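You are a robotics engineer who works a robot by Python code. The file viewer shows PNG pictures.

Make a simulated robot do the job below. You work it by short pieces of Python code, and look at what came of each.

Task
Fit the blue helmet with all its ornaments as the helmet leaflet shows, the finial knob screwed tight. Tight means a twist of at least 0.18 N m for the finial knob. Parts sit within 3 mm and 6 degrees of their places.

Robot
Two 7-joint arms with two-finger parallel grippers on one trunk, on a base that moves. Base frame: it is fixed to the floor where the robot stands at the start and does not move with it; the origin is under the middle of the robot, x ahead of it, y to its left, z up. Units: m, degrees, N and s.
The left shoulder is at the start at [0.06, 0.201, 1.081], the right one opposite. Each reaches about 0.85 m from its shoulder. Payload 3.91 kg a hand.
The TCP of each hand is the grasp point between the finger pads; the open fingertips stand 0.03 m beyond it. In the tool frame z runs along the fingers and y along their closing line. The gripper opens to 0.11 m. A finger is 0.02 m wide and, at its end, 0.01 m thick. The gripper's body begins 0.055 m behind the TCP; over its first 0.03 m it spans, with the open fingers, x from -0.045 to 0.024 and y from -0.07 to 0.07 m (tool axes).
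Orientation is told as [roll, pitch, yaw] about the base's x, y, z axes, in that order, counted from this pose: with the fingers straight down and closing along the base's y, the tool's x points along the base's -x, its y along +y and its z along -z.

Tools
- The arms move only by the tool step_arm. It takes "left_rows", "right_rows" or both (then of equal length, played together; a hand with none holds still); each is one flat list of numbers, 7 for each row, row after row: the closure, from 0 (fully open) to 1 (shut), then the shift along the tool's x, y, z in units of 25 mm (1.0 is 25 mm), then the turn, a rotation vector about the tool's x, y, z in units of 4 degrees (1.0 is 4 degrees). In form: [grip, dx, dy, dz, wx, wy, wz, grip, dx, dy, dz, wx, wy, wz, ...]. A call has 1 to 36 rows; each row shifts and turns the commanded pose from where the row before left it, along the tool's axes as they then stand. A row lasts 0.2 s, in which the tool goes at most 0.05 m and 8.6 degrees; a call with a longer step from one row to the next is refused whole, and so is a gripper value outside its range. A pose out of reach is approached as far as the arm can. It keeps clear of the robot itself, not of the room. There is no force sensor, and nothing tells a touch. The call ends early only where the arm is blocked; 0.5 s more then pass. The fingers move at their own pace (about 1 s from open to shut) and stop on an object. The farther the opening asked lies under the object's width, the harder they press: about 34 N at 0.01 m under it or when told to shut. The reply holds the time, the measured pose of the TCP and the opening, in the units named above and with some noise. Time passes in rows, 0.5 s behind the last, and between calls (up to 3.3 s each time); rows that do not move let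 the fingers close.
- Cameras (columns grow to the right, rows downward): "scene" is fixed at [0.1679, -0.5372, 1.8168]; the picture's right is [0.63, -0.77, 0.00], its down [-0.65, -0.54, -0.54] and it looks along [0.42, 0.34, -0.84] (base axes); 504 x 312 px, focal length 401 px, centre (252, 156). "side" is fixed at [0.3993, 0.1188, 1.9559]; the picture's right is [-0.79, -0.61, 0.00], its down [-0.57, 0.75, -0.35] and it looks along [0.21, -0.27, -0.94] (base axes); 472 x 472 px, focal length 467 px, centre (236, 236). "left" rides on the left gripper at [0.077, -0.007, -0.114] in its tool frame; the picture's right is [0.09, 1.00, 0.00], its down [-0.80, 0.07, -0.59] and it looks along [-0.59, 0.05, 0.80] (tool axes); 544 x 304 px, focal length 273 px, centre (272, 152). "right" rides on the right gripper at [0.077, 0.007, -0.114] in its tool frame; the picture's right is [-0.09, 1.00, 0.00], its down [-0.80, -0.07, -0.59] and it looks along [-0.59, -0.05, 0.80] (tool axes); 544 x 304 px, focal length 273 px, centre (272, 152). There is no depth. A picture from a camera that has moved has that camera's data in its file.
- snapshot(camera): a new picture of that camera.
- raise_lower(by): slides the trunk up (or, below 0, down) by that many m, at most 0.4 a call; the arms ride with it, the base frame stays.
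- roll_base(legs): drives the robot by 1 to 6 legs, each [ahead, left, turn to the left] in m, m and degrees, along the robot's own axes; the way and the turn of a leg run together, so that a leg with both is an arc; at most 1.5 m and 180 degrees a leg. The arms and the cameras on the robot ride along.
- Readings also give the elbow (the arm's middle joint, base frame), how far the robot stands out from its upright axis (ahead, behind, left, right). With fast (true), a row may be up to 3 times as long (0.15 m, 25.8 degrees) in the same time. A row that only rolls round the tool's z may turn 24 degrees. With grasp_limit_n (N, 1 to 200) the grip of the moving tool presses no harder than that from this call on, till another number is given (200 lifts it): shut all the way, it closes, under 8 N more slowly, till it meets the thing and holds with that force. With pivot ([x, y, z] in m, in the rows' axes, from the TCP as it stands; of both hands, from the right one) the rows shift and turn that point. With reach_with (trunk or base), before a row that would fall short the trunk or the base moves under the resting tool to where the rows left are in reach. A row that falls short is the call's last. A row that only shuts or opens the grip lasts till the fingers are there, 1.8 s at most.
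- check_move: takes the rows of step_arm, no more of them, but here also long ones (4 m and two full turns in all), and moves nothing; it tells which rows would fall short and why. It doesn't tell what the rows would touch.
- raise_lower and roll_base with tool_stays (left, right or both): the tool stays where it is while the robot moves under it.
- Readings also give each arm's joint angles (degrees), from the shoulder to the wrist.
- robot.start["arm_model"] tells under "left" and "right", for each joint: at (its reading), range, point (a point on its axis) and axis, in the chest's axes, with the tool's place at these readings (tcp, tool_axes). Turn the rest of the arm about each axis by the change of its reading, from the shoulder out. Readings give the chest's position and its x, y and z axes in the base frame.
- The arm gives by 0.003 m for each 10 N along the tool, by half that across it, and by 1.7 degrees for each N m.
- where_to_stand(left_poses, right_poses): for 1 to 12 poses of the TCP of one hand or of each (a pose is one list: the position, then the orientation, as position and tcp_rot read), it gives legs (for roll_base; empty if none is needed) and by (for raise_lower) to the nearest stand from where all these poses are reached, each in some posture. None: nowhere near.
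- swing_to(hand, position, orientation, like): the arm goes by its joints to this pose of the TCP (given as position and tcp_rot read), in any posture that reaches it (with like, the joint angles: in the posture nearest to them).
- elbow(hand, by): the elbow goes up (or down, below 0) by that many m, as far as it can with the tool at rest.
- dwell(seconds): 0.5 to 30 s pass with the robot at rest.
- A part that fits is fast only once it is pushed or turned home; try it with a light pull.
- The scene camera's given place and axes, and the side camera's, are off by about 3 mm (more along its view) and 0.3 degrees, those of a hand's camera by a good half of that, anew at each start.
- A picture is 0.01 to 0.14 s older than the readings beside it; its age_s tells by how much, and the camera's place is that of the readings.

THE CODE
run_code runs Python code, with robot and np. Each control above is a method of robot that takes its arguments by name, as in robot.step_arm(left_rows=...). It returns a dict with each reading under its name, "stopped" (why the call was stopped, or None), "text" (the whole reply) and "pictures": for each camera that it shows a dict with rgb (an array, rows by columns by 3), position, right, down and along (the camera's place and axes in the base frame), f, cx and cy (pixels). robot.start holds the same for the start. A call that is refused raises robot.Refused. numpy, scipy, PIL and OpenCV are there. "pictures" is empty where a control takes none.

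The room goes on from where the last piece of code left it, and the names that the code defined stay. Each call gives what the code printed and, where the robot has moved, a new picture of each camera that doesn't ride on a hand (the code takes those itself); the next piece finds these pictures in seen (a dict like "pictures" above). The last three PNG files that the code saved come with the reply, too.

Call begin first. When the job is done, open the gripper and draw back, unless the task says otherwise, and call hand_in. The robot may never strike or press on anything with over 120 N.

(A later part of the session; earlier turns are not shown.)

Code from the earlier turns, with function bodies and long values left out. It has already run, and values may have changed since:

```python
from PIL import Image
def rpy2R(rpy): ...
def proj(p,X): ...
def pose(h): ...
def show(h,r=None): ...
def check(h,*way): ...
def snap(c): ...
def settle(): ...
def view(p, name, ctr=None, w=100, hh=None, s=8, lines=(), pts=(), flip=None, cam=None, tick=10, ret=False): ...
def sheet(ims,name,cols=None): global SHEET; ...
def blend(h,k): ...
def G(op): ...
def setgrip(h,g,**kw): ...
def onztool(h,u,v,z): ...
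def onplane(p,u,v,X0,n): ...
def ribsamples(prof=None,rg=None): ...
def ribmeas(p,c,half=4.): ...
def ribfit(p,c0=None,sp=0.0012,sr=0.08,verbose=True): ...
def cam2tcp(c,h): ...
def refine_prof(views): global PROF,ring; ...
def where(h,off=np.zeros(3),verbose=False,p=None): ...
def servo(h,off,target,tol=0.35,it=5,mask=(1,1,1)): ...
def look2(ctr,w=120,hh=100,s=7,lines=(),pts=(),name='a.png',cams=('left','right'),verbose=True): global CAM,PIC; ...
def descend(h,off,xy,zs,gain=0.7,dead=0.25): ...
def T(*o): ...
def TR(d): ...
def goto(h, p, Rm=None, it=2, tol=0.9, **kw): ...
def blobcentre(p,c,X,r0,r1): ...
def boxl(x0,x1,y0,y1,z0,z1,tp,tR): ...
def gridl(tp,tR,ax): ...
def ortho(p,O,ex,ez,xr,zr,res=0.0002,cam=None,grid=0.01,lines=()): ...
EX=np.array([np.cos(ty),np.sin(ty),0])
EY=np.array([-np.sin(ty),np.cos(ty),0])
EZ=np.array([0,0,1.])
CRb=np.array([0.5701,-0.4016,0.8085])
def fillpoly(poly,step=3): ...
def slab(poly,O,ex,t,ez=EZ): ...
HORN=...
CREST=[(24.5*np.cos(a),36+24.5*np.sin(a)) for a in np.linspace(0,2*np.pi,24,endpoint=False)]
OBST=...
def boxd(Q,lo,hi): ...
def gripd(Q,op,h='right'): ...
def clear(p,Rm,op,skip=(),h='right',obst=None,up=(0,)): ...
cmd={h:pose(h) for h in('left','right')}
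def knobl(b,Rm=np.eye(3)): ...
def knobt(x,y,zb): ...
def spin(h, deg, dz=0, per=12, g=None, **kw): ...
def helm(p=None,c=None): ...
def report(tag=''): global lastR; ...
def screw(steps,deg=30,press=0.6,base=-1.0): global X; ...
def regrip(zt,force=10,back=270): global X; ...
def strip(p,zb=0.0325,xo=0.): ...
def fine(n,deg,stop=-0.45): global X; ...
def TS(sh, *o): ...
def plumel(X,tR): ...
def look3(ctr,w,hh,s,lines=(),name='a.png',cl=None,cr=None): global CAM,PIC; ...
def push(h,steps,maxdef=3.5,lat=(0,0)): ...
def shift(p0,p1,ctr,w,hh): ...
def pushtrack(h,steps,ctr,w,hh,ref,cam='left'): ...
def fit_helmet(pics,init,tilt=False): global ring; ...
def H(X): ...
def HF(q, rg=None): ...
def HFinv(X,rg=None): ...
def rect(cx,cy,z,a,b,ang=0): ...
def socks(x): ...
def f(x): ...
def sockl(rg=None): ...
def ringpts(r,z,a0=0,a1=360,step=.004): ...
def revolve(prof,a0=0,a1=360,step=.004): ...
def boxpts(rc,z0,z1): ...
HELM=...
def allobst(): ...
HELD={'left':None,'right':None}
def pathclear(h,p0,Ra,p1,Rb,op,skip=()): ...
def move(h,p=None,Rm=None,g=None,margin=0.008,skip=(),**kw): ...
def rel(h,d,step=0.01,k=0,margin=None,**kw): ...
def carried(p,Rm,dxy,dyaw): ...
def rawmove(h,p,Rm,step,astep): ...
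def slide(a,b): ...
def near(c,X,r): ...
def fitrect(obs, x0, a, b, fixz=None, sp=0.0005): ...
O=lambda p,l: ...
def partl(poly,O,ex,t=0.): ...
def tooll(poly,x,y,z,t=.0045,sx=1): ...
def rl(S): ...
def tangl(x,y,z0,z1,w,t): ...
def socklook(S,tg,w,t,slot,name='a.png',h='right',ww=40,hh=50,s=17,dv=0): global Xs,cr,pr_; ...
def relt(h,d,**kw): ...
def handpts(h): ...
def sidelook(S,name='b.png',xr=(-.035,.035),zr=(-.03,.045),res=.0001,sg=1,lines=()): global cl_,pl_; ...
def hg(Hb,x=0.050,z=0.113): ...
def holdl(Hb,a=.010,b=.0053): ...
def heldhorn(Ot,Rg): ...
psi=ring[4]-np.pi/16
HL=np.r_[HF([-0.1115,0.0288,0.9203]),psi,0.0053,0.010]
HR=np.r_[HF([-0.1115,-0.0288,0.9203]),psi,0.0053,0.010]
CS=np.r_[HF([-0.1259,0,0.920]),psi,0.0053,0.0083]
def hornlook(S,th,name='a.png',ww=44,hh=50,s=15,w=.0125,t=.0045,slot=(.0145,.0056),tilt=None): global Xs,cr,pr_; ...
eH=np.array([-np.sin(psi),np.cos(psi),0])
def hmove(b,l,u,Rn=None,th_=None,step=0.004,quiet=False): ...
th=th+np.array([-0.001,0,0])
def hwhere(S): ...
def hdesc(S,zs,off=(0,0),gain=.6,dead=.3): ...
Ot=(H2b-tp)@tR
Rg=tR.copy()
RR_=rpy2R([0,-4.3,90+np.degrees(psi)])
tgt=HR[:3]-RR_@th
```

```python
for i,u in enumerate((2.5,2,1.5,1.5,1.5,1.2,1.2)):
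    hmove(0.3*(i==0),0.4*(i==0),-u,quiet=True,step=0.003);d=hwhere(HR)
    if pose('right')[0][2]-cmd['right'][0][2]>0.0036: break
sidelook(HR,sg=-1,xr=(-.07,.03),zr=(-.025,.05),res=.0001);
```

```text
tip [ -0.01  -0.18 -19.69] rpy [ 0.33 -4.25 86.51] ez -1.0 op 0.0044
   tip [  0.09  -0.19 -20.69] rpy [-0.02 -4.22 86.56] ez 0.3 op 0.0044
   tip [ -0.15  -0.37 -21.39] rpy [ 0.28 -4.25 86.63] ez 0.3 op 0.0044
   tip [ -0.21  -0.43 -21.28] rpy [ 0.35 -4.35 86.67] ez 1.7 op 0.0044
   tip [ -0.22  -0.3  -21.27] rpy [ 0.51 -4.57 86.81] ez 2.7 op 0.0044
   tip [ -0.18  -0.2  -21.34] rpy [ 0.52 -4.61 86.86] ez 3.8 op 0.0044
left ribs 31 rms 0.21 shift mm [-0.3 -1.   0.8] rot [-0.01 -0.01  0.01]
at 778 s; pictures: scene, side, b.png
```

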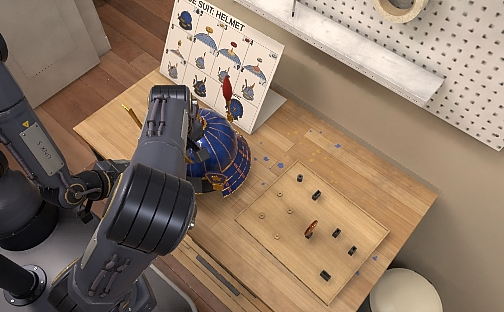

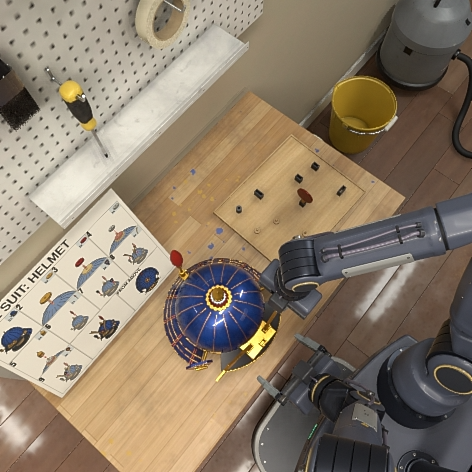

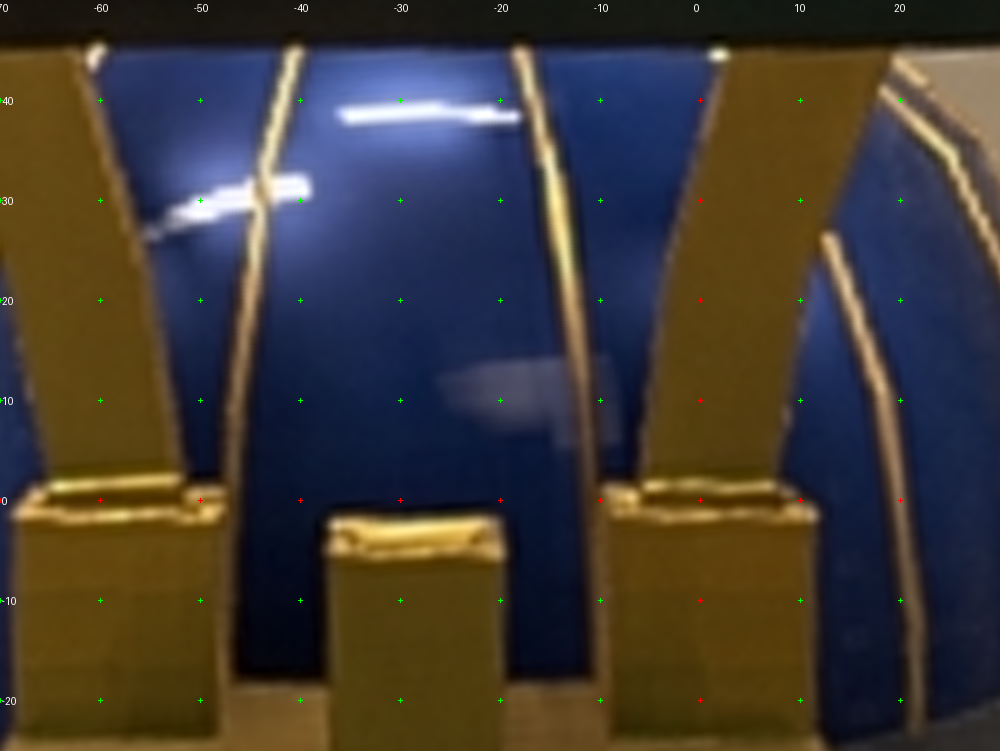

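```python
hmove(0,0,3.6,quiet=True);hwhere(HR)
setgrip('right',G(0.010));setgrip('right',G(0.028));HELD['right']=None
rel('right',[0,0,30],step=0.008)
rel('right',[0,0,70],step=0.015)
HELM['hornR']=HFinv(np.r_[slab(HORN,HR[:3]-[0,0,.001],-eH,.012),slab(HORN,HR[:3]-[0,0,.001],-eH,.002)])
settle()
p=snap('right');c=ribfit(p);L=partl(HORN,HR[:3]-[0,0,.001],-eH,.0045)+[rect(CS[0],CS[1],CS[2],CS[4],CS[5],CS[3])]
sheet([view(p,None,(272,70),110,140,6,cam=c),view(p,None,(272,70),110,140,6,lines=L,cam=c)],'a.png')
for zt in (.056,.062):
  for tilt in (0,3,5,8):
    Rc=rpy2R([0,tilt,-90+np.degrees(psi)]);P=CS[:3]+[0,0,.035]-Rc[:,2]*(zt-.036)
    ob=allobst()
    print(zt,tilt,[clear(P,Rc,.022,obst={k:ob[k]},up=(0,.02,.04)) for k in('hornL','hornR','dome','lefthand')])
```

```text
tip [ -0.1   -0.17 -21.42] rpy [ 0.64 -4.58 86.92] ez 0.3 op 0.0044
right opening 0.0093 [0.4447, -0.0976, 1.0321] [0.0, -4.0, 86.5] None
right opening 0.0282 [0.445, -0.0974, 1.0325] [0.1, -4.1, 86.5] None
right [0.4437, -0.0957, 1.0617] [0.1, -4.2, 86.7] err [-0.   1.6 -1.1] [-0.1  0.1  0.2] op 0.0282 J [-0.3, 19.4, 30.2, 107.8, -26.0, 65.9, -44.1] t 781.4
right [0.4445, -0.0959, 1.1324] [0.2, -4.1, 86.6] err [ 0.8  1.4 -0.4] [-0.2  0.2  0.2] op 0.0282 J [-2.1, 15.2, 32.1, 99.1, -21.9, 78.0, -46.4] t 782.8
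right ribs 144 rms 0.09 shift mm [-0.2  0.9 -0.4] rot [ 0.06  0.09 -0.1 ]
0.056 0 [(0.0067, 'hornL', 'cam', 0), (0.0167, 'hornR', 'tip', 0), (0.0134, 'dome', 'tip', 0), (0.0221, 'lefthand', 'body', 0)]
0.056 3 [(0.0118, 'hornL', 'cam', 0), (0.0145, 'hornR', 'block', 0), (0.0134, 'dome', 'tip', 0), (0.0228, 'lefthand', 'body', 0)]
0.056 5 [(0.0154, 'hornL', 'cam', 0), (0.0114, 'hornR', 'block', 0), (0.0133, 'dome', 'tip', 0), (0.0229, 'lefthand', 'body', 0)]
0.056 8 [(0.0158, 'hornL', 'tip', 0), (0.0066, 'hornR', 'block', 0), (0.0131, 'dome', 'tip', 0), (0.0225, 'lefthand', 'body', 0)]
0.062 0 [(0.0127, 'hornL', 'cam', 0), (0.0181, 'hornR', 'tip', 0), (0.016, 'dome', 'tip', 0), (0.0258, 'lefthand', 'body', 0)]
0.062 3 [(0.0178, 'hornL', 'cam', 0), (0.018, 'hornR', 'block', 0), (0.016, 'dome', 'tip', 0), (0.0265, 'lefthand', 'body', 0)]
0.062 5 [(0.018, 'hornL', 'tip', 0), (0.0147, 'hornR', 'block', 0), (0.0159, 'dome', 'tip', 0), (0.026, 'lefthand', 'body', 0)]
0.062 8 [(0.018, 'hornL', 'tip', 0), (0.0097, 'hornR', 'block', 0), (0.0158, 'dome', 'tip', 0), (0.0251, 'lefthand', 'body', 0)]
at 783 s; pictures: scene, side, a.png
```

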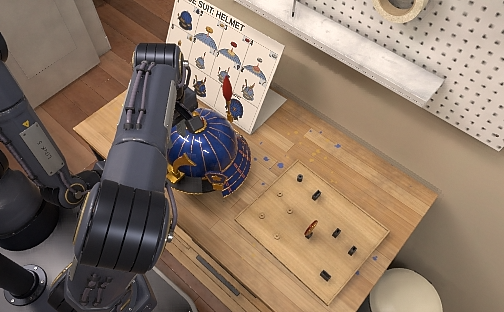

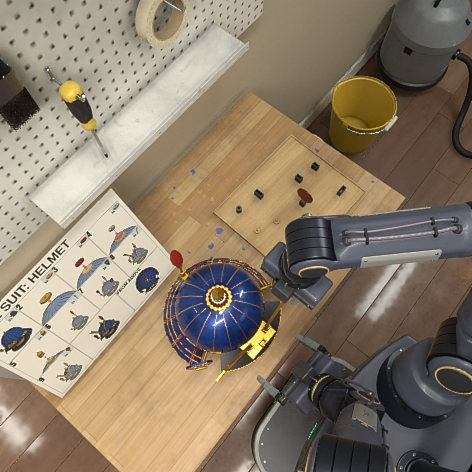

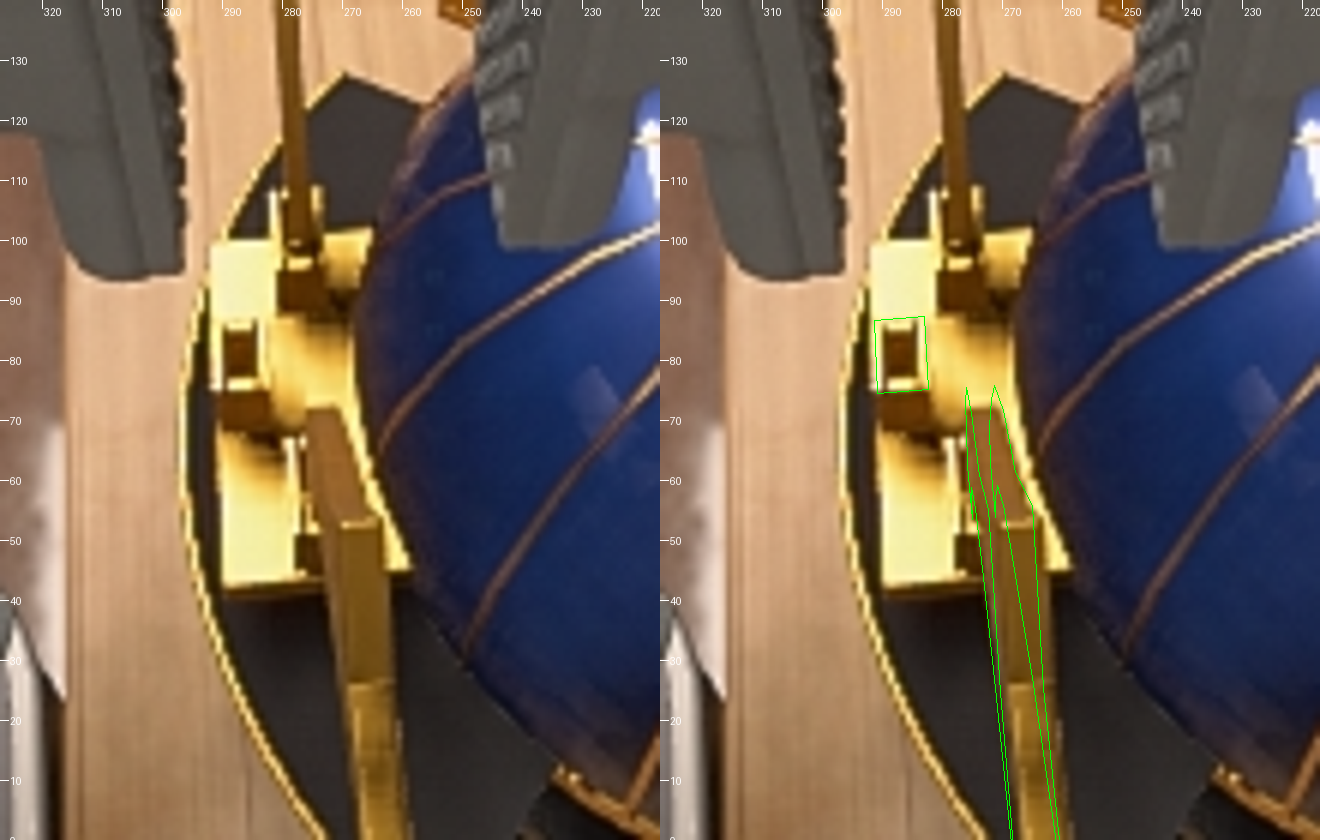

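```python
move('right',[0.443,-0.10,1.165],RR_,step=0.02)
move('right',[0.46,-0.30,1.15],[0,0,70],step=0.025)
move('right',[0.53,-0.39,1.04],[0,4,-5.2],step=0.025)
Rc=rpy2R([0,4,-5.2])
def cg(Cb): return Cb+[0,0,.036]-Rc[:,2]*.026
move('right',cg(CRb)+[0,0,.055],Rc,g=G(0.026),step=0.02)
settle();p=snap('right')
L=partl(CREST,CRb,EX,.005)+[holdl(CRb,.0083)]
sheet([view(p,None,CRb+[0,0,.035],70,100,9),view(p,None,CRb+[0,0,.035],70,100,9,lines=L)],'a.png')
```

```text
[clear (0.0308, 'hornR', 'tip', np.float64(0.0)) ] right [0.4435, -0.0973, 1.1652] [0.2, -4.1, 86.6] err [0.5 2.7 0.2] [-0.2  0.2  0.1] op 0.0282 J [-3.0, 14.0, 32.7, 94.4, -20.7, 83.7, -47.1] t 784.1
[clear (0.0592, 'hornR', 'tip', np.float64(0.17)) ] right [0.4588, -0.2978, 1.1474] [0.0, 0.1, 70.3] err [-1.2  2.2 -2.6] [-0.1  0.   0.3] op 0.0282 J [15.6, 5.2, 17.9, 93.6, -22.0, 82.6, -65.0] t 786.8
[clear (9,) ] right [0.5309, -0.3884, 1.0429] [-0.3, 3.6, -5.0] err [0.9 1.6 2.9] [-0.3 -0.4  0.2] op 0.0282 J [20.1, 24.5, 6.7, 81.9, -24.1, 73.9, -1.7] t 790.0
[clear (0.0283, 'crest', 'tip', np.float64(1.0)) ] right [0.5716, -0.4033, 0.9254] [0.1, 4.0, -5.2] err [-0.3 -1.5 -0. ] [ 0.1 -0.  -0. ] op 0.0262 J [22.7, 40.0, 4.1, 77.1, -25.7, 62.5, -2.0] t 791.8
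at 792 s; pictures: scene, side, a.png
```

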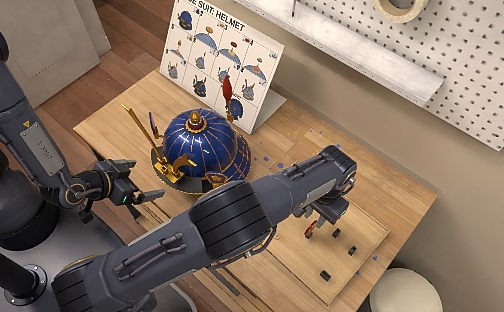

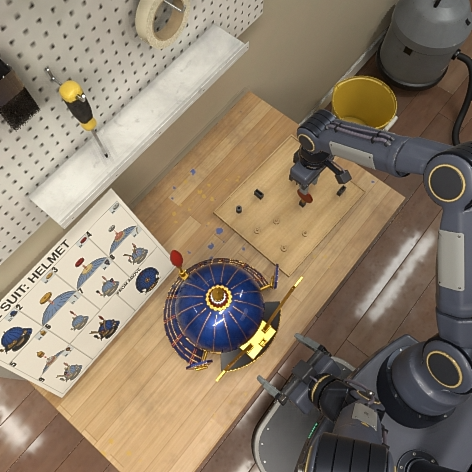

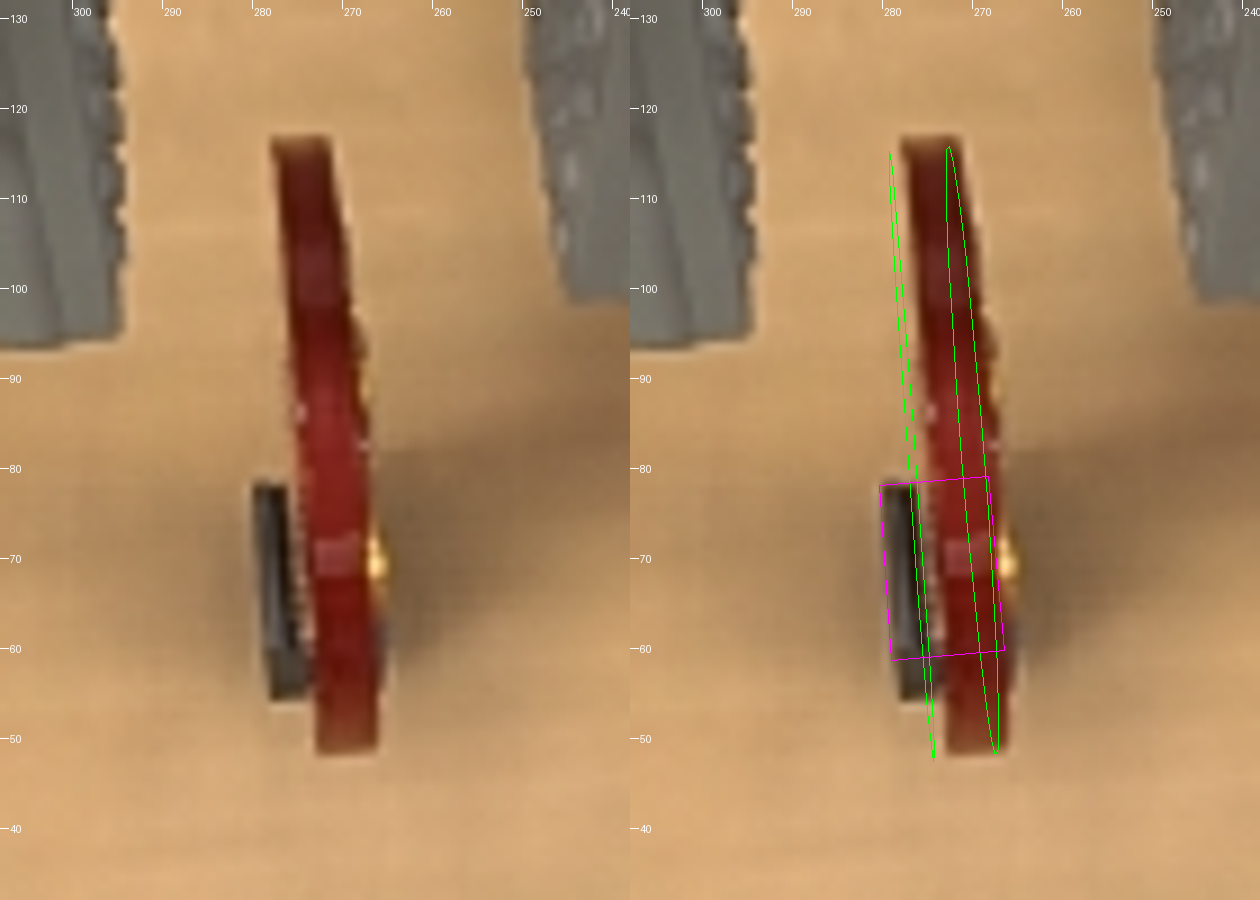

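```python
CRc=CRb-EY*0.0005
move('right',cg(CRc),Rc,step=0.008,margin=0.005)
settle();p=snap('right');tp,tR=pose('right');print((CRc-tp)@tR*1e3)
L=partl(CREST,CRc,EX,.005)+[holdl(CRc,.0083)]
sheet([view(p,None,(272,110),70,120,8),view(p,None,(272,110),70,120,8,lines=L)],'a.png')
```

```text
[clear (0.0096, 'crest', 'fing', np.float64(1.0)) ] right [0.5738, -0.4025, 0.8699] [0.1, 4.0, -5.2] err [ 1.9 -0.2 -0.5] [ 0.1 -0.  -0. ] op 0.0262 J [23.8, 45.9, 2.8, 77.4, -26.7, 56.1, -1.3] t 794.1
[-0.7075 -1.7401 61.8985]
at 795 s; pictures: scene, side, a.png
```

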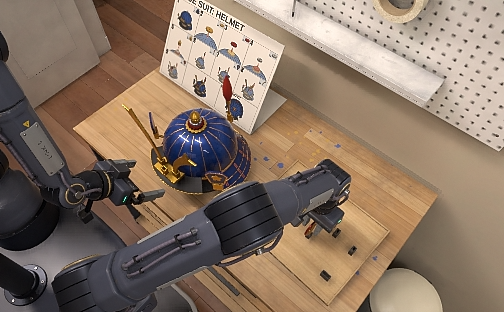

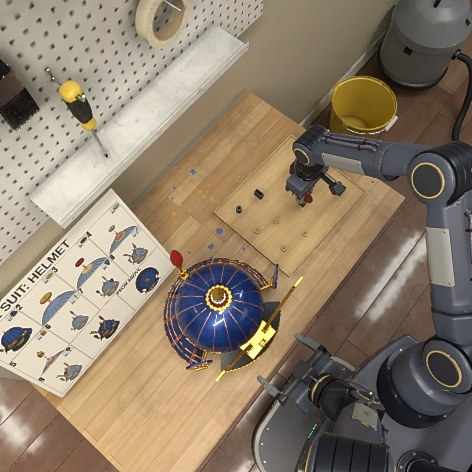

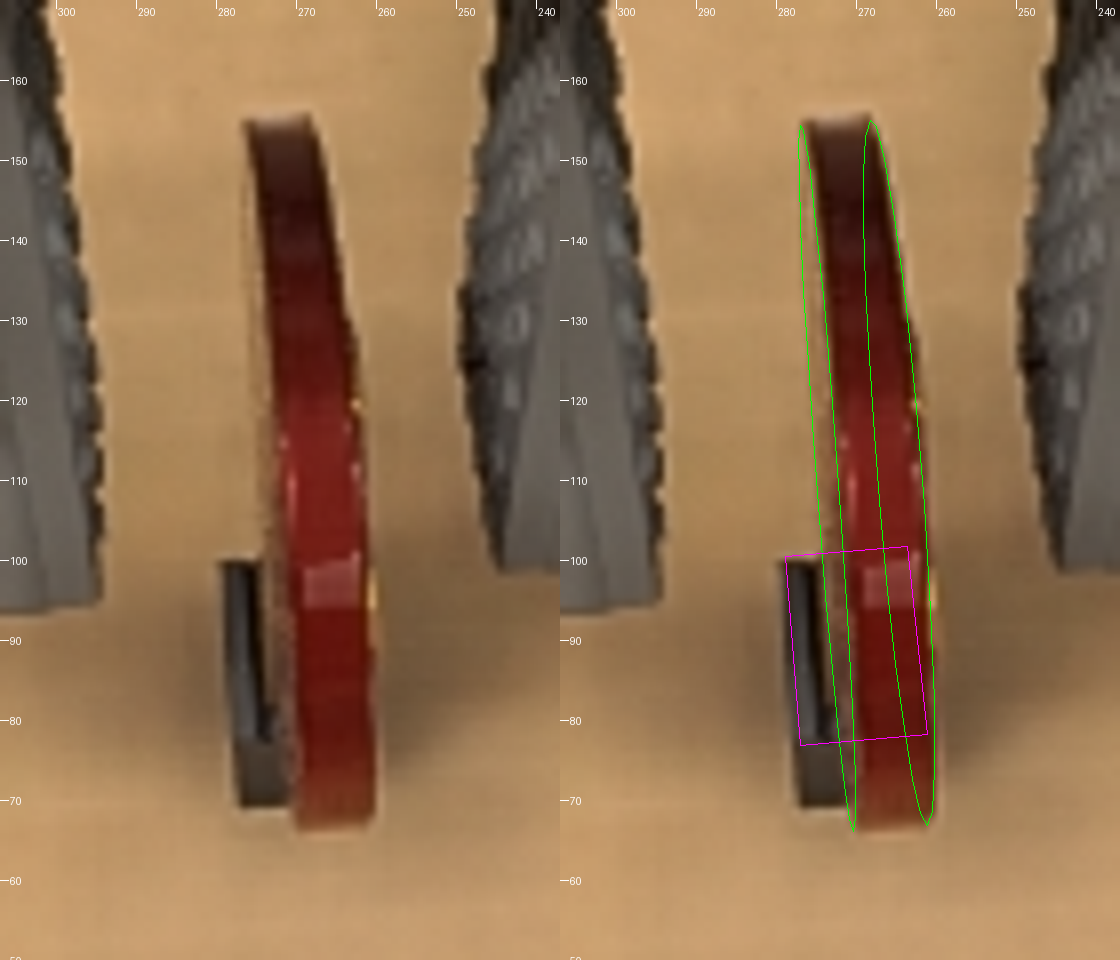

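```python
relt('right',[0.8,-0.7,0.5])
setgrip('right',G(0.010));setgrip('right',1.0)
settle();p0=snap('right');tp,tR=pose('right');Ot=(CRc-tp)@tR;Rg=tR.copy();print(Ot*1e3)
OBST.pop('crest')
for d in (3,6,10,16):
    rel('right',[0,0,d],step=0.004)
settle();p1=snap('right')
sheet([view(p0,None,(272,100),70,100,9),view(p1,None,(272,100),70,100,9)],'a.png')
```

```text
right [0.5733, -0.4021, 0.8695] [0.1, 4.0, -5.2] err [ 1.7  0.9 -0.3] [ 0.1 -0.  -0. ] op 0.0262 J [23.9, 45.8, 2.8, 77.6, -26.7, 55.9, -1.3] t 795.1
right opening 0.01 [0.5721, -0.4025, 0.87] [0.2, 4.0, -5.2] None
right opening 0.0044 [0.5718, -0.403, 0.8698] [0.0, 3.9, -5.2] None
[-0.8003 -0.7168 61.7875]
right [0.572, -0.4023, 0.8736] [0.0, 3.9, -5.2] err [0.4 0.7 0.8] [-0.  -0.1  0. ] op 0.0044 J [23.8, 45.4, 2.8, 77.6, -26.6, 56.1, -1.3] t 798.3
right [0.5727, -0.4036, 0.8805] [0.0, 3.9, -5.1] err [ 1.1 -0.6  1.7] [-0.  -0.1  0.1] op 0.0044 J [23.7, 44.5, 2.9, 77.9, -26.4, 56.5, -1.5] t 798.9
right [0.5713, -0.404, 0.8898] [-0.1, 4.0, -5.2] err [-0.3 -1.   1. ] [-0.1  0.   0. ] op 0.0044 J [23.4, 43.5, 3.1, 77.6, -26.1, 57.9, -1.8] t 799.9
right [0.5735, -0.4034, 0.9066] [-0.1, 4.0, -5.2] err [ 1.9 -0.4  1.8] [-0.1  0.   0. ] op 0.0044 J [22.9, 42.0, 3.3, 77.5, -25.7, 59.7, -1.9] t 801.3
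at 802 s; pictures: scene, side, a.png
```

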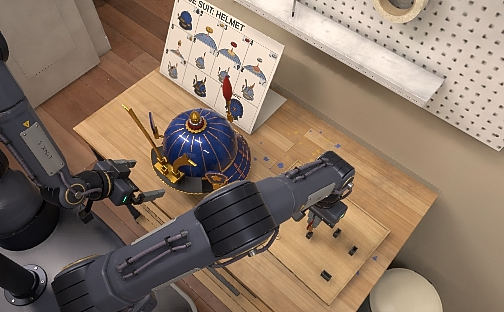

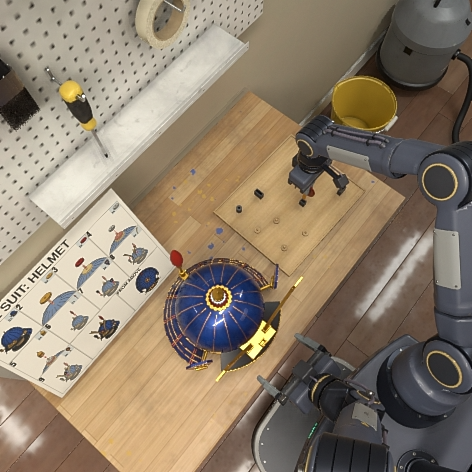

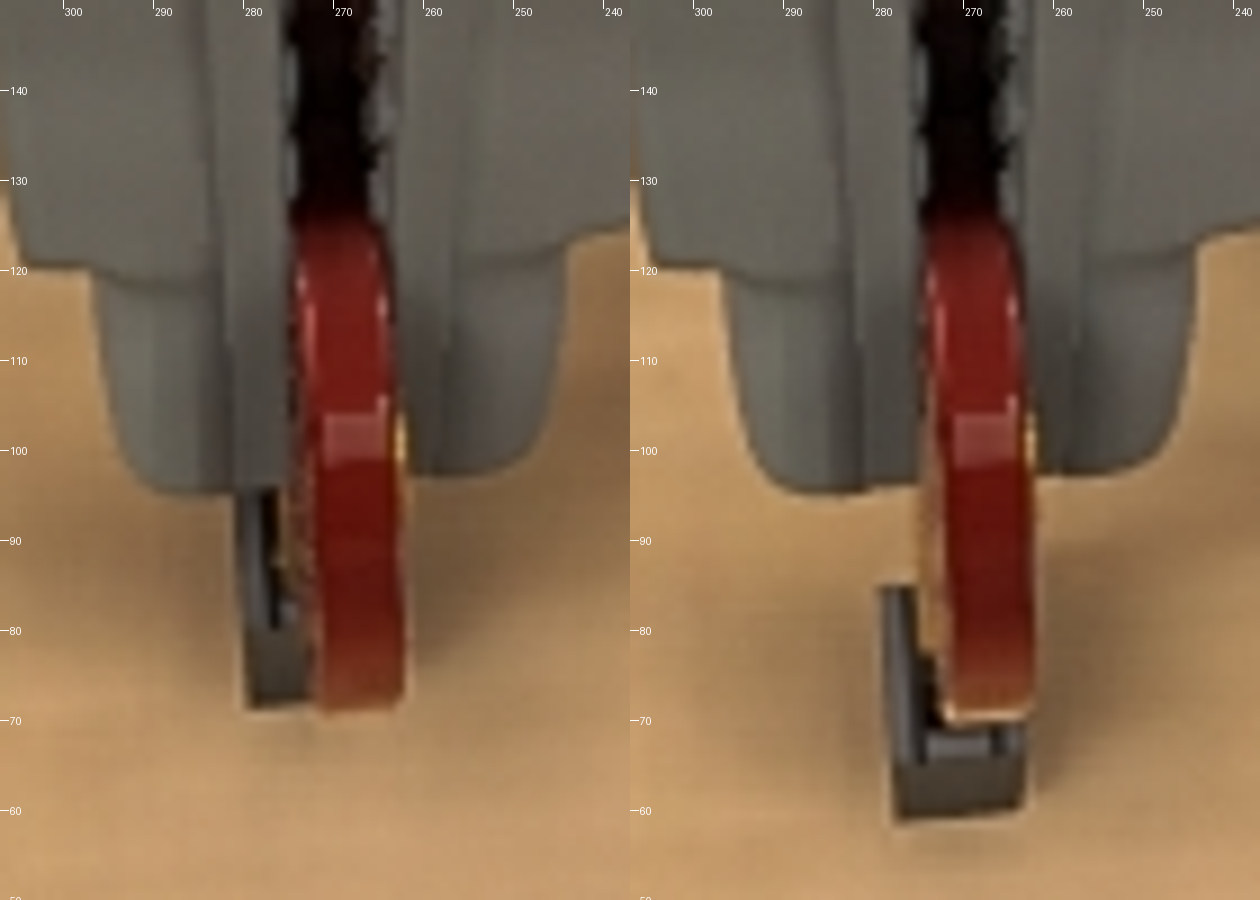

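```python
Q=np.r_[slab(CREST,np.zeros(3),EX,.006),slab([(-5,12),(-5,-21),(5,-21),(5,12)],np.zeros(3),EX,.005)]
HELD['right']=Ot+Q@Rg
th=Ot+(-EZ*0.020)@Rg;th[1]=0.0002;print(th)
RC_=rpy2R([0,4,-90+np.degrees(psi)]);tgt=CS[:3]-RC_@th;print(tgt)
move('right',[0.56,-0.40,1.00],Rc,step=0.02,margin=None)
move('right',[0.48,-0.32,1.18],[0,4,-60],step=0.025)
move('right',np.r_[tgt[:2],1.19],RC_,step=0.025)
move('right',tgt+[0,0,.07],RC_,step=0.015)
settle();show('right');show('left')
pl=snap('left');Image.fromarray(np.asarray(pl['rgb']).astype('uint8')).rotate(180).resize((1088,608),Image.BICUBIC).save('b.png')
p=snap('right');Image.fromarray(np.asarray(p['rgb']).astype('uint8')).rotate(180).resize((1088,608),Image.BICUBIC).save('c.png')
hornlook(CS,th,w=.009,slot=(.011,.0056),ww=60,hh=70,s=11)
```

```text
[-0.0022  0.0002  0.0817]
[ 0.433  -0.0247  1.0017]
right [0.561, -0.3988, 1.0005] [-0.1, 4.0, -5.1] err [1.  1.2 0.5] [-0.1  0.   0.1] op 0.0044 J [21.2, 32.3, 6.0, 76.7, -24.7, 71.0, -2.4] t 803.3
[clear (0.109, 'holders', 'held', np.float64(0.0)) ] right [0.4797, -0.3185, 1.1801] [0.2, 3.9, -60.2] err [-0.3  1.5  0.1] [ 0.  -0.2 -0.2] op 0.0044 J [4.8, 9.1, 2.7, 81.7, -17.1, 90.3, 58.2] t 805.8
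[clear (0.0297, 'hornR', 'held', np.float64(0.67)) ] right [0.4322, -0.0235, 1.1893] [0.3, 4.1, -93.4] err [-0.8  1.2 -0.7] [ 0.1 -0.3  0.1] op 0.0044 J [-28.5, 18.6, 15.5, 87.7, -16.8, 85.5, 139.8] t 808.7
[clear (0.0343, 'hornL', 'held', np.float64(1.0)) ] right [0.4345, -0.0279, 1.0698] [0.2, 4.1, -93.4] err [ 1.5 -3.2 -1.9] [ 0.1 -0.2  0.1] op 0.0044 J [-23.3, 22.8, 14.8, 104.1, -20.7, 64.8, 141.3] t 810.7
right [0.4344, -0.0279, 1.0702] [0.3, 4.1, -93.2] open 0.0044 J [-23.3, 22.8, 14.8, 104.1, -20.7, 64.9, 141.3] elb [0.2401, -0.2612, 1.3883] stop None t 811.2
left [0.365, -0.0113, 0.9459] [-0.1, -46.1, -5.9] open 0.1099 J [-55.6, 42.3, 7.8, 140.8, -106.4, 53.3, 154.2] elb [0.2509, 0.1124, 1.382] stop None t 811.2
right ribs 104 rms 0.09 shift mm [ 1.   2.3 -1.4] rot [ 0.07  0.01 -0.06]
tip-socket (back,left,up) [ 2.13 -1.52 68.71] rpy [  0.36   4.2  -93.3 ]
at 811 s; pictures: scene, side, b.png, c.png, a.png
```

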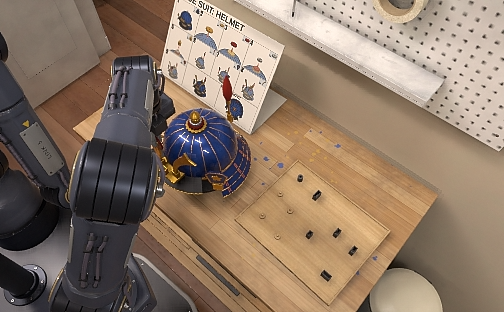

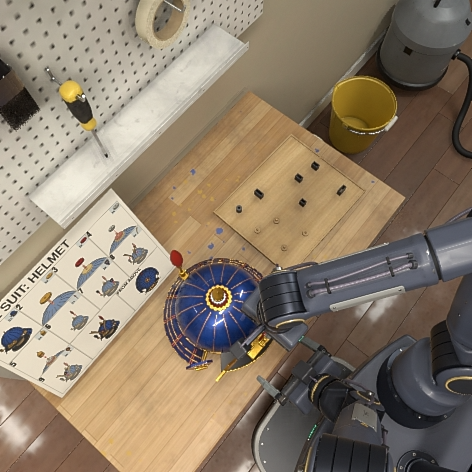

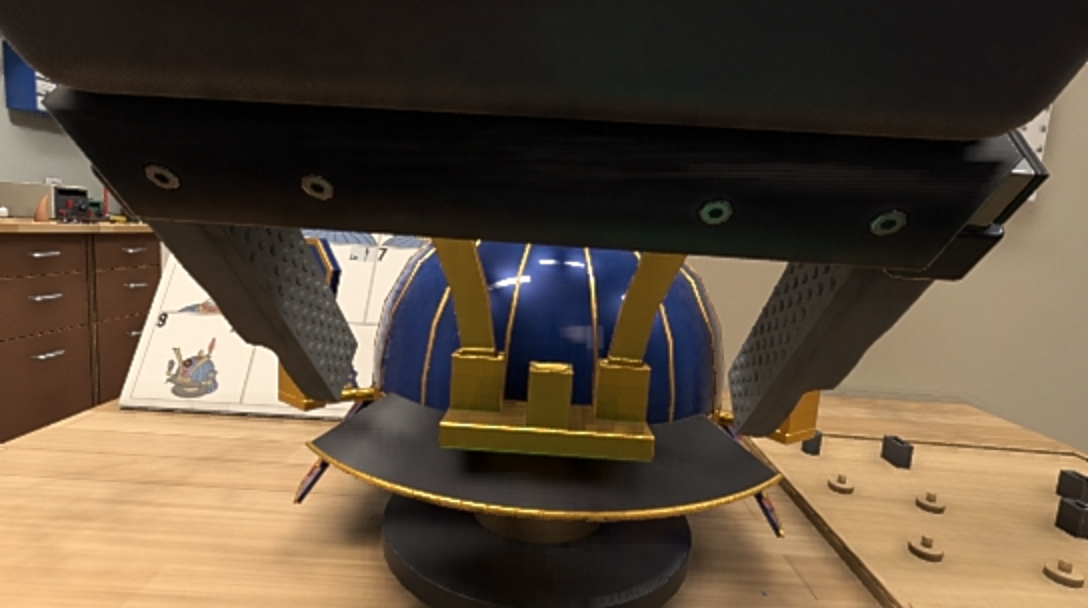

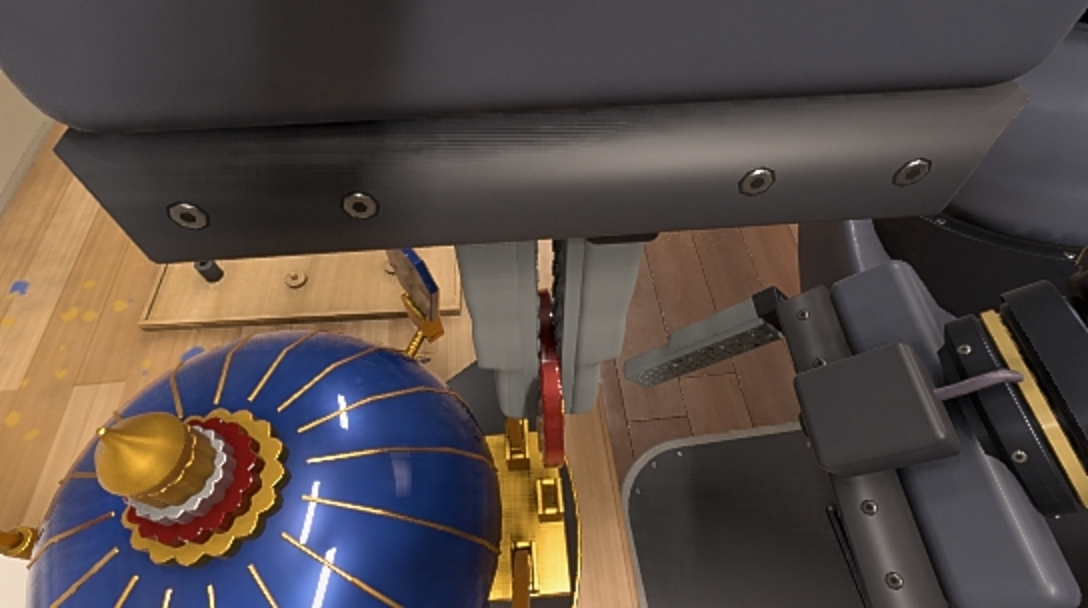

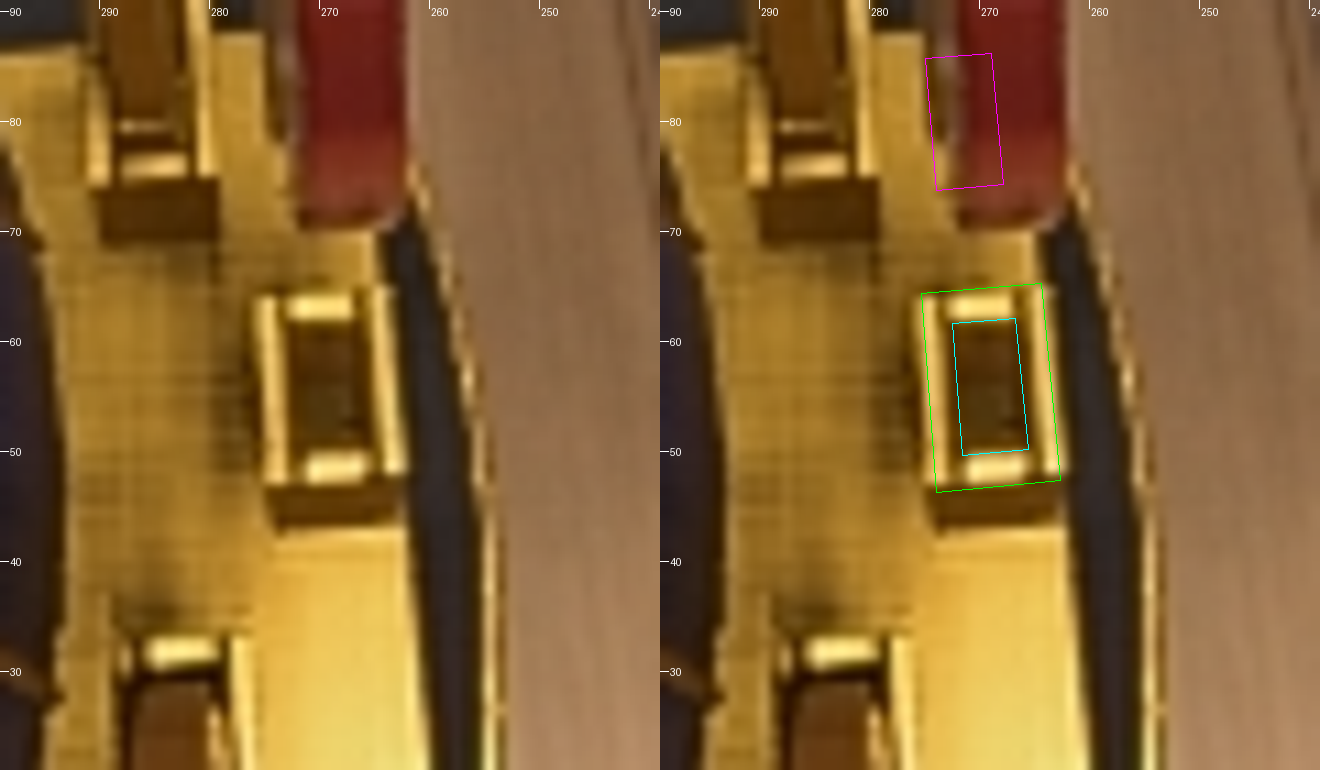

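```python
rel('left',[-12,0,-3],step=0.006);settle();OBST['lefthand']=handpts('left')
hmove(-1.5,1.0,-59,step=0.008);settle()
sidelook(CS,sg=-1,xr=(-.035,.035),zr=(-.025,.05),res=.0001)
hornlook(CS,th,w=.009,slot=(.011,.0056))
```

```text
left [0.3536, -0.0109, 0.9437] [-0.1, -46.2, -5.8] err [0.6 1.3 1.4] [-0.1 -0.1  0.1] op 0.1099 J [-57.1, 43.4, 9.0, 141.9, -105.6, 54.7, 156.7] t 812.3
right [0.4338, -0.0263, 1.0118] [0.0, 3.8, -93.3] err [ 1.7 -1.6 -0.2] [-0.2  0.1  0.2] op 0.0044 J [-23.0, 27.9, 12.3, 109.4, -23.6, 55.0, 143.3] t 814.7
left ribs 27 rms 0.19 shift mm [-0.5 -1.6  1.5] rot [-0.02 -0.02  0.01]
right ribs 86 rms 0.12 shift mm [ 0.2  1.9 -0.6] rot [ 0.08 -0.   -0.07]
tip-socket (back,left,up) [-0.08 -0.52 10.37] rpy [ -0.11   3.94 -93.36]
at 815 s; pictures: scene, side, b.png, a.png
```

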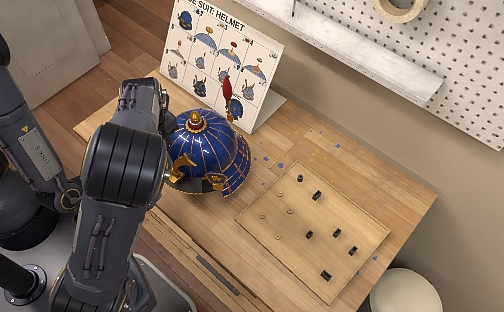

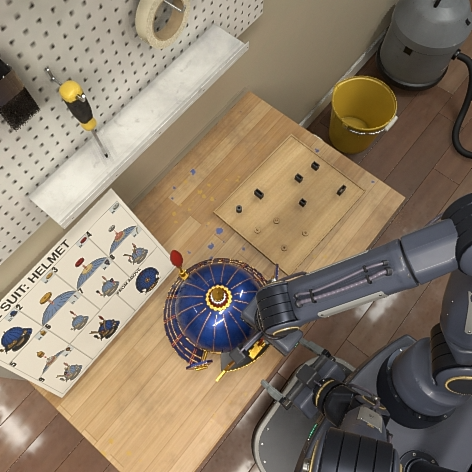

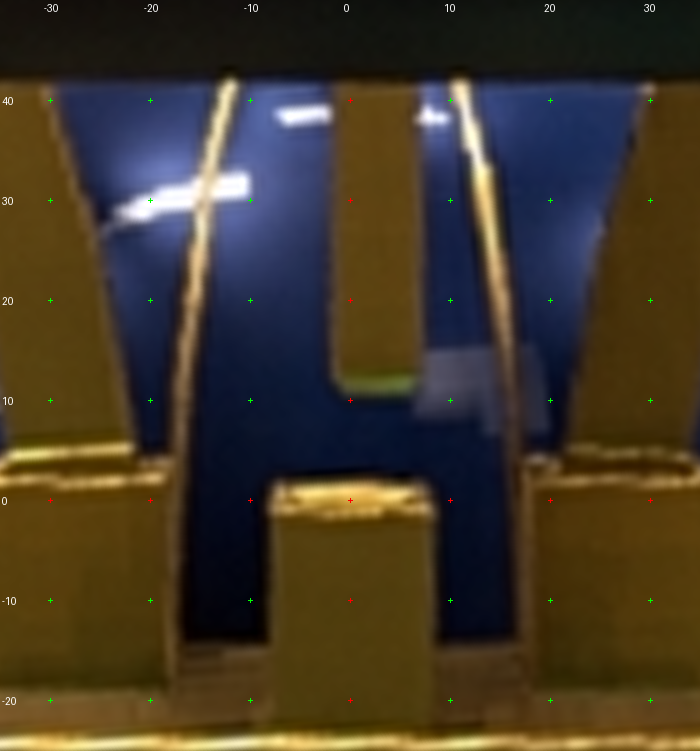

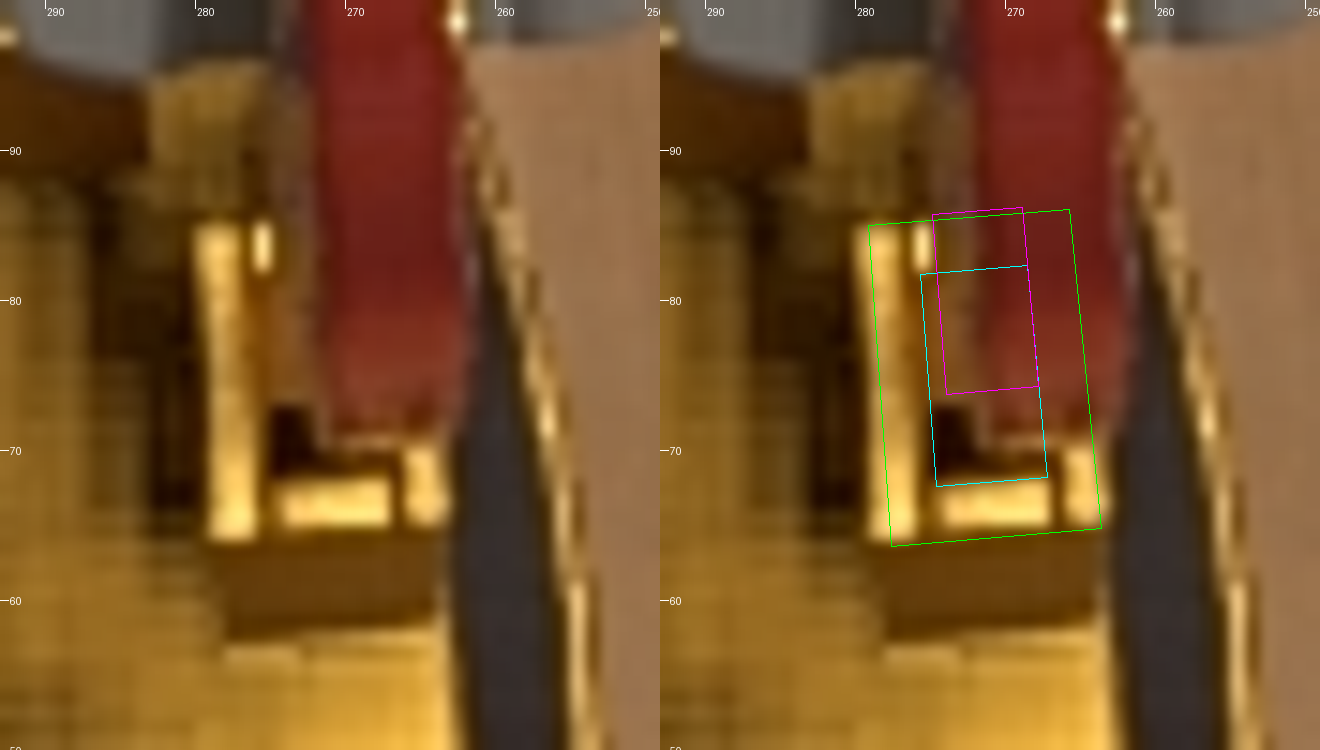

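```python
th=th+np.array([-0.0019,0,0])
d=hdesc(CS,[6,3,1.5],off=(0.1,0),gain=0.7)
sidelook(CS,sg=-1,xr=(-.035,.035),zr=(-.025,.05),res=.0001)
hornlook(CS,th,w=.009,slot=(.011,.0056))
```

```text
tip [-0.11 -2.38 10.32] rpy [ -0.12   3.96 -93.36] ez -0.1 op 0.0044
   tip [-0.83  0.14  6.45] rpy [ -0.11   3.95 -93.34] ez 2.1 op 0.0044
   tip [0.12 0.01 3.42] rpy [ -0.04   4.01 -93.37] ez 1.8 op 0.0044
   tip [0.63 0.09 2.54] rpy [ -0.13   3.9  -93.38] ez 1.6 op 0.0044
left ribs 26 rms 0.2 shift mm [-0.4 -1.7  1.6] rot [-0.02 -0.02  0.01]
right ribs 88 rms 0.13 shift mm [-1.   1.3 -1.1] rot [ 0.13  0.01 -0.18]
tip-socket (back,left,up) [0.58 0.16 2.68] rpy [ -0.15   3.97 -93.37]
at 817 s; pictures: scene, side, b.png, a.png
```

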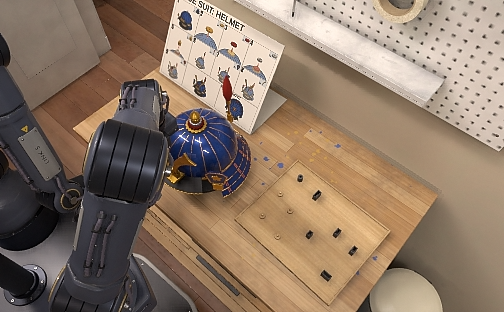

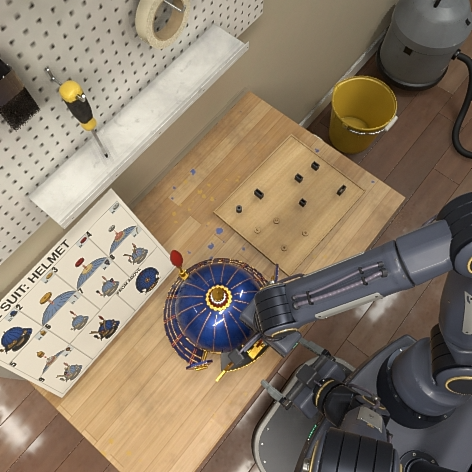

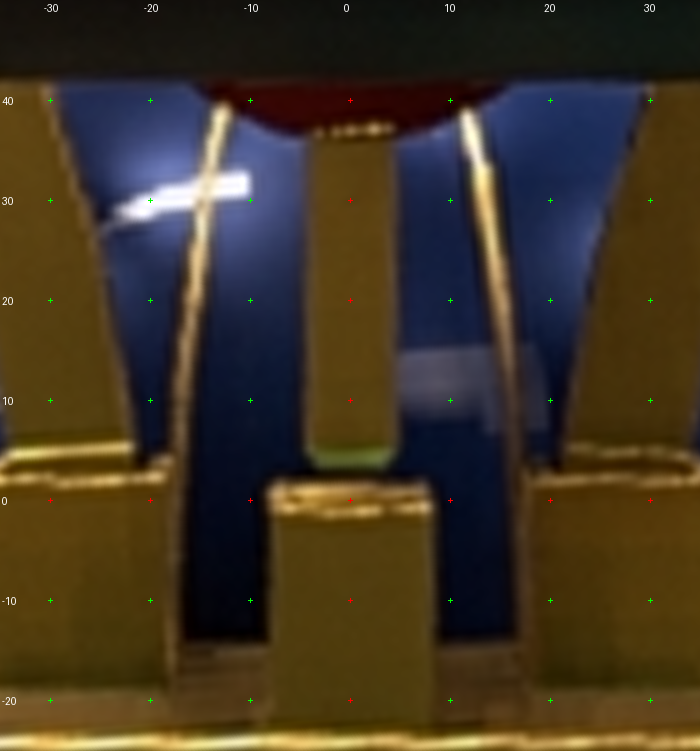

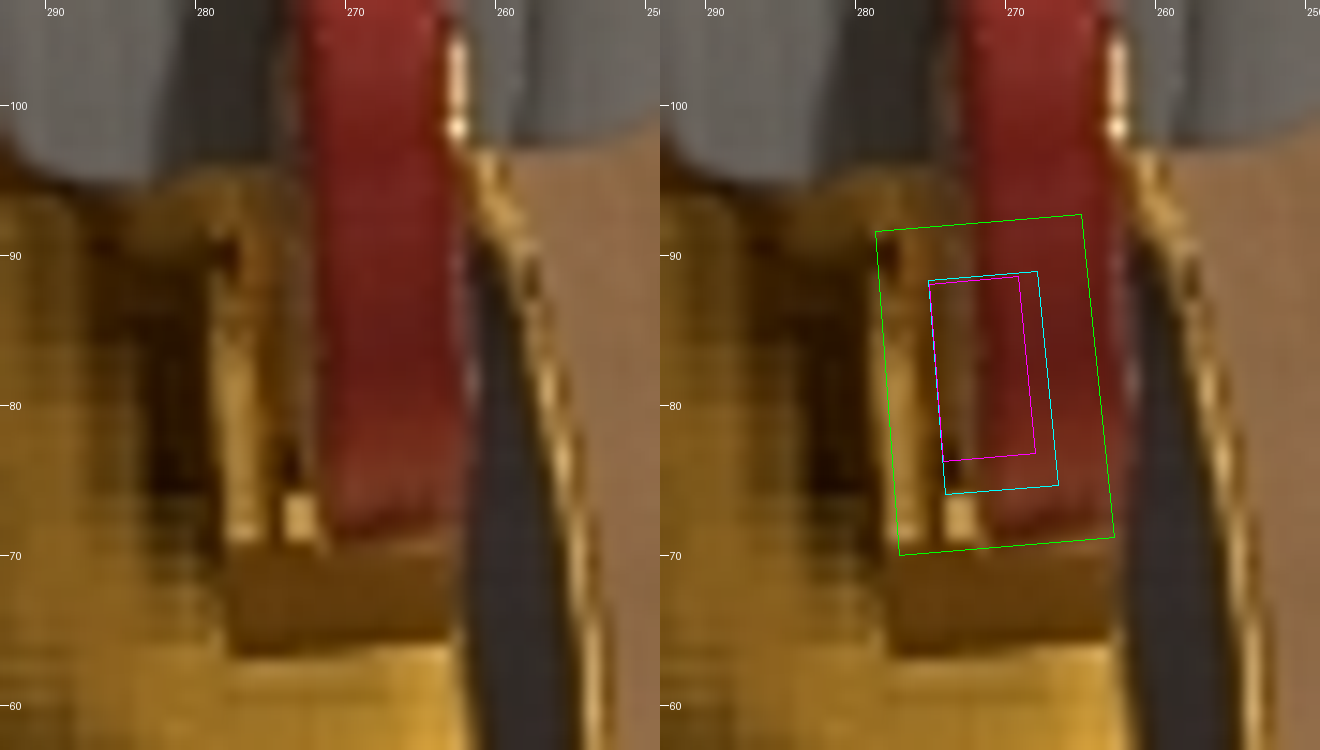

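```python
ref=snap('left');uH=[proj(cl_,HL[:3]+eH*0.008+EZ*0.03),proj(cl_,HR[:3]-eH*0.008+EZ*0.03)]
for zs in ([0,-3],[-7,-11],[-14,-17]):
    d=hdesc(CS,zs,off=(0.15,0))
    q=snap('left');print('horn shifts',[shift(ref,q,u,24,24) for u in uH])
    if d[2]-zs[-1]>2.2: break
sidelook(CS,sg=-1,xr=(-.045,.045),zr=(-.025,.05),res=.0001);
```

```text
tip [0.61 0.14 2.67] rpy [ -0.16   3.99 -93.35] ez 1.6 op 0.0044
   tip [-0.16  0.61 -0.47] rpy [ -0.11   3.97 -93.37] ez 2.1 op 0.0044
   tip [ 0.72 -0.11 -2.49] rpy [ -0.13   3.94 -93.35] ez 2.1 op 0.0044
horn shifts [array([0., 0., 1.]), array([0.  , 0.17, 0.99])]
   tip [ 0.79 -0.21 -2.68] rpy [ -0.1    3.88 -93.36] ez 2.1 op 0.0044
   tip [ 0.12  0.41 -7.76] rpy [ -0.08   3.91 -93.32] ez 1.2 op 0.0044
   tip [  0.25  -0.32 -10.85] rpy [ -0.08   4.04 -93.32] ez 2.2 op 0.0044
horn shifts [array([-0.17,  0.  ,  0.99]), array([-0.17,  0.17,  0.98])]
   tip [  0.25  -0.32 -10.85] rpy [ -0.08   4.04 -93.32] ez 2.2 op 0.0044
   tip [  0.3   -0.06 -14.44] rpy [ -0.18   3.92 -93.39] ez 0.6 op 0.0044
   tip [  0.06   0.11 -17.15] rpy [  0.03   3.94 -93.39] ez -0.5 op 0.0044
horn shifts [array([0., 0., 1.]), array([-0.17,  0.  ,  0.98])]
left ribs 13 rms 0.25 shift mm [-0.6 -1.6  1.4] rot [-0.02 -0.02 -0.  ]
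at 821 s; pictures: scene, side, b.png
```

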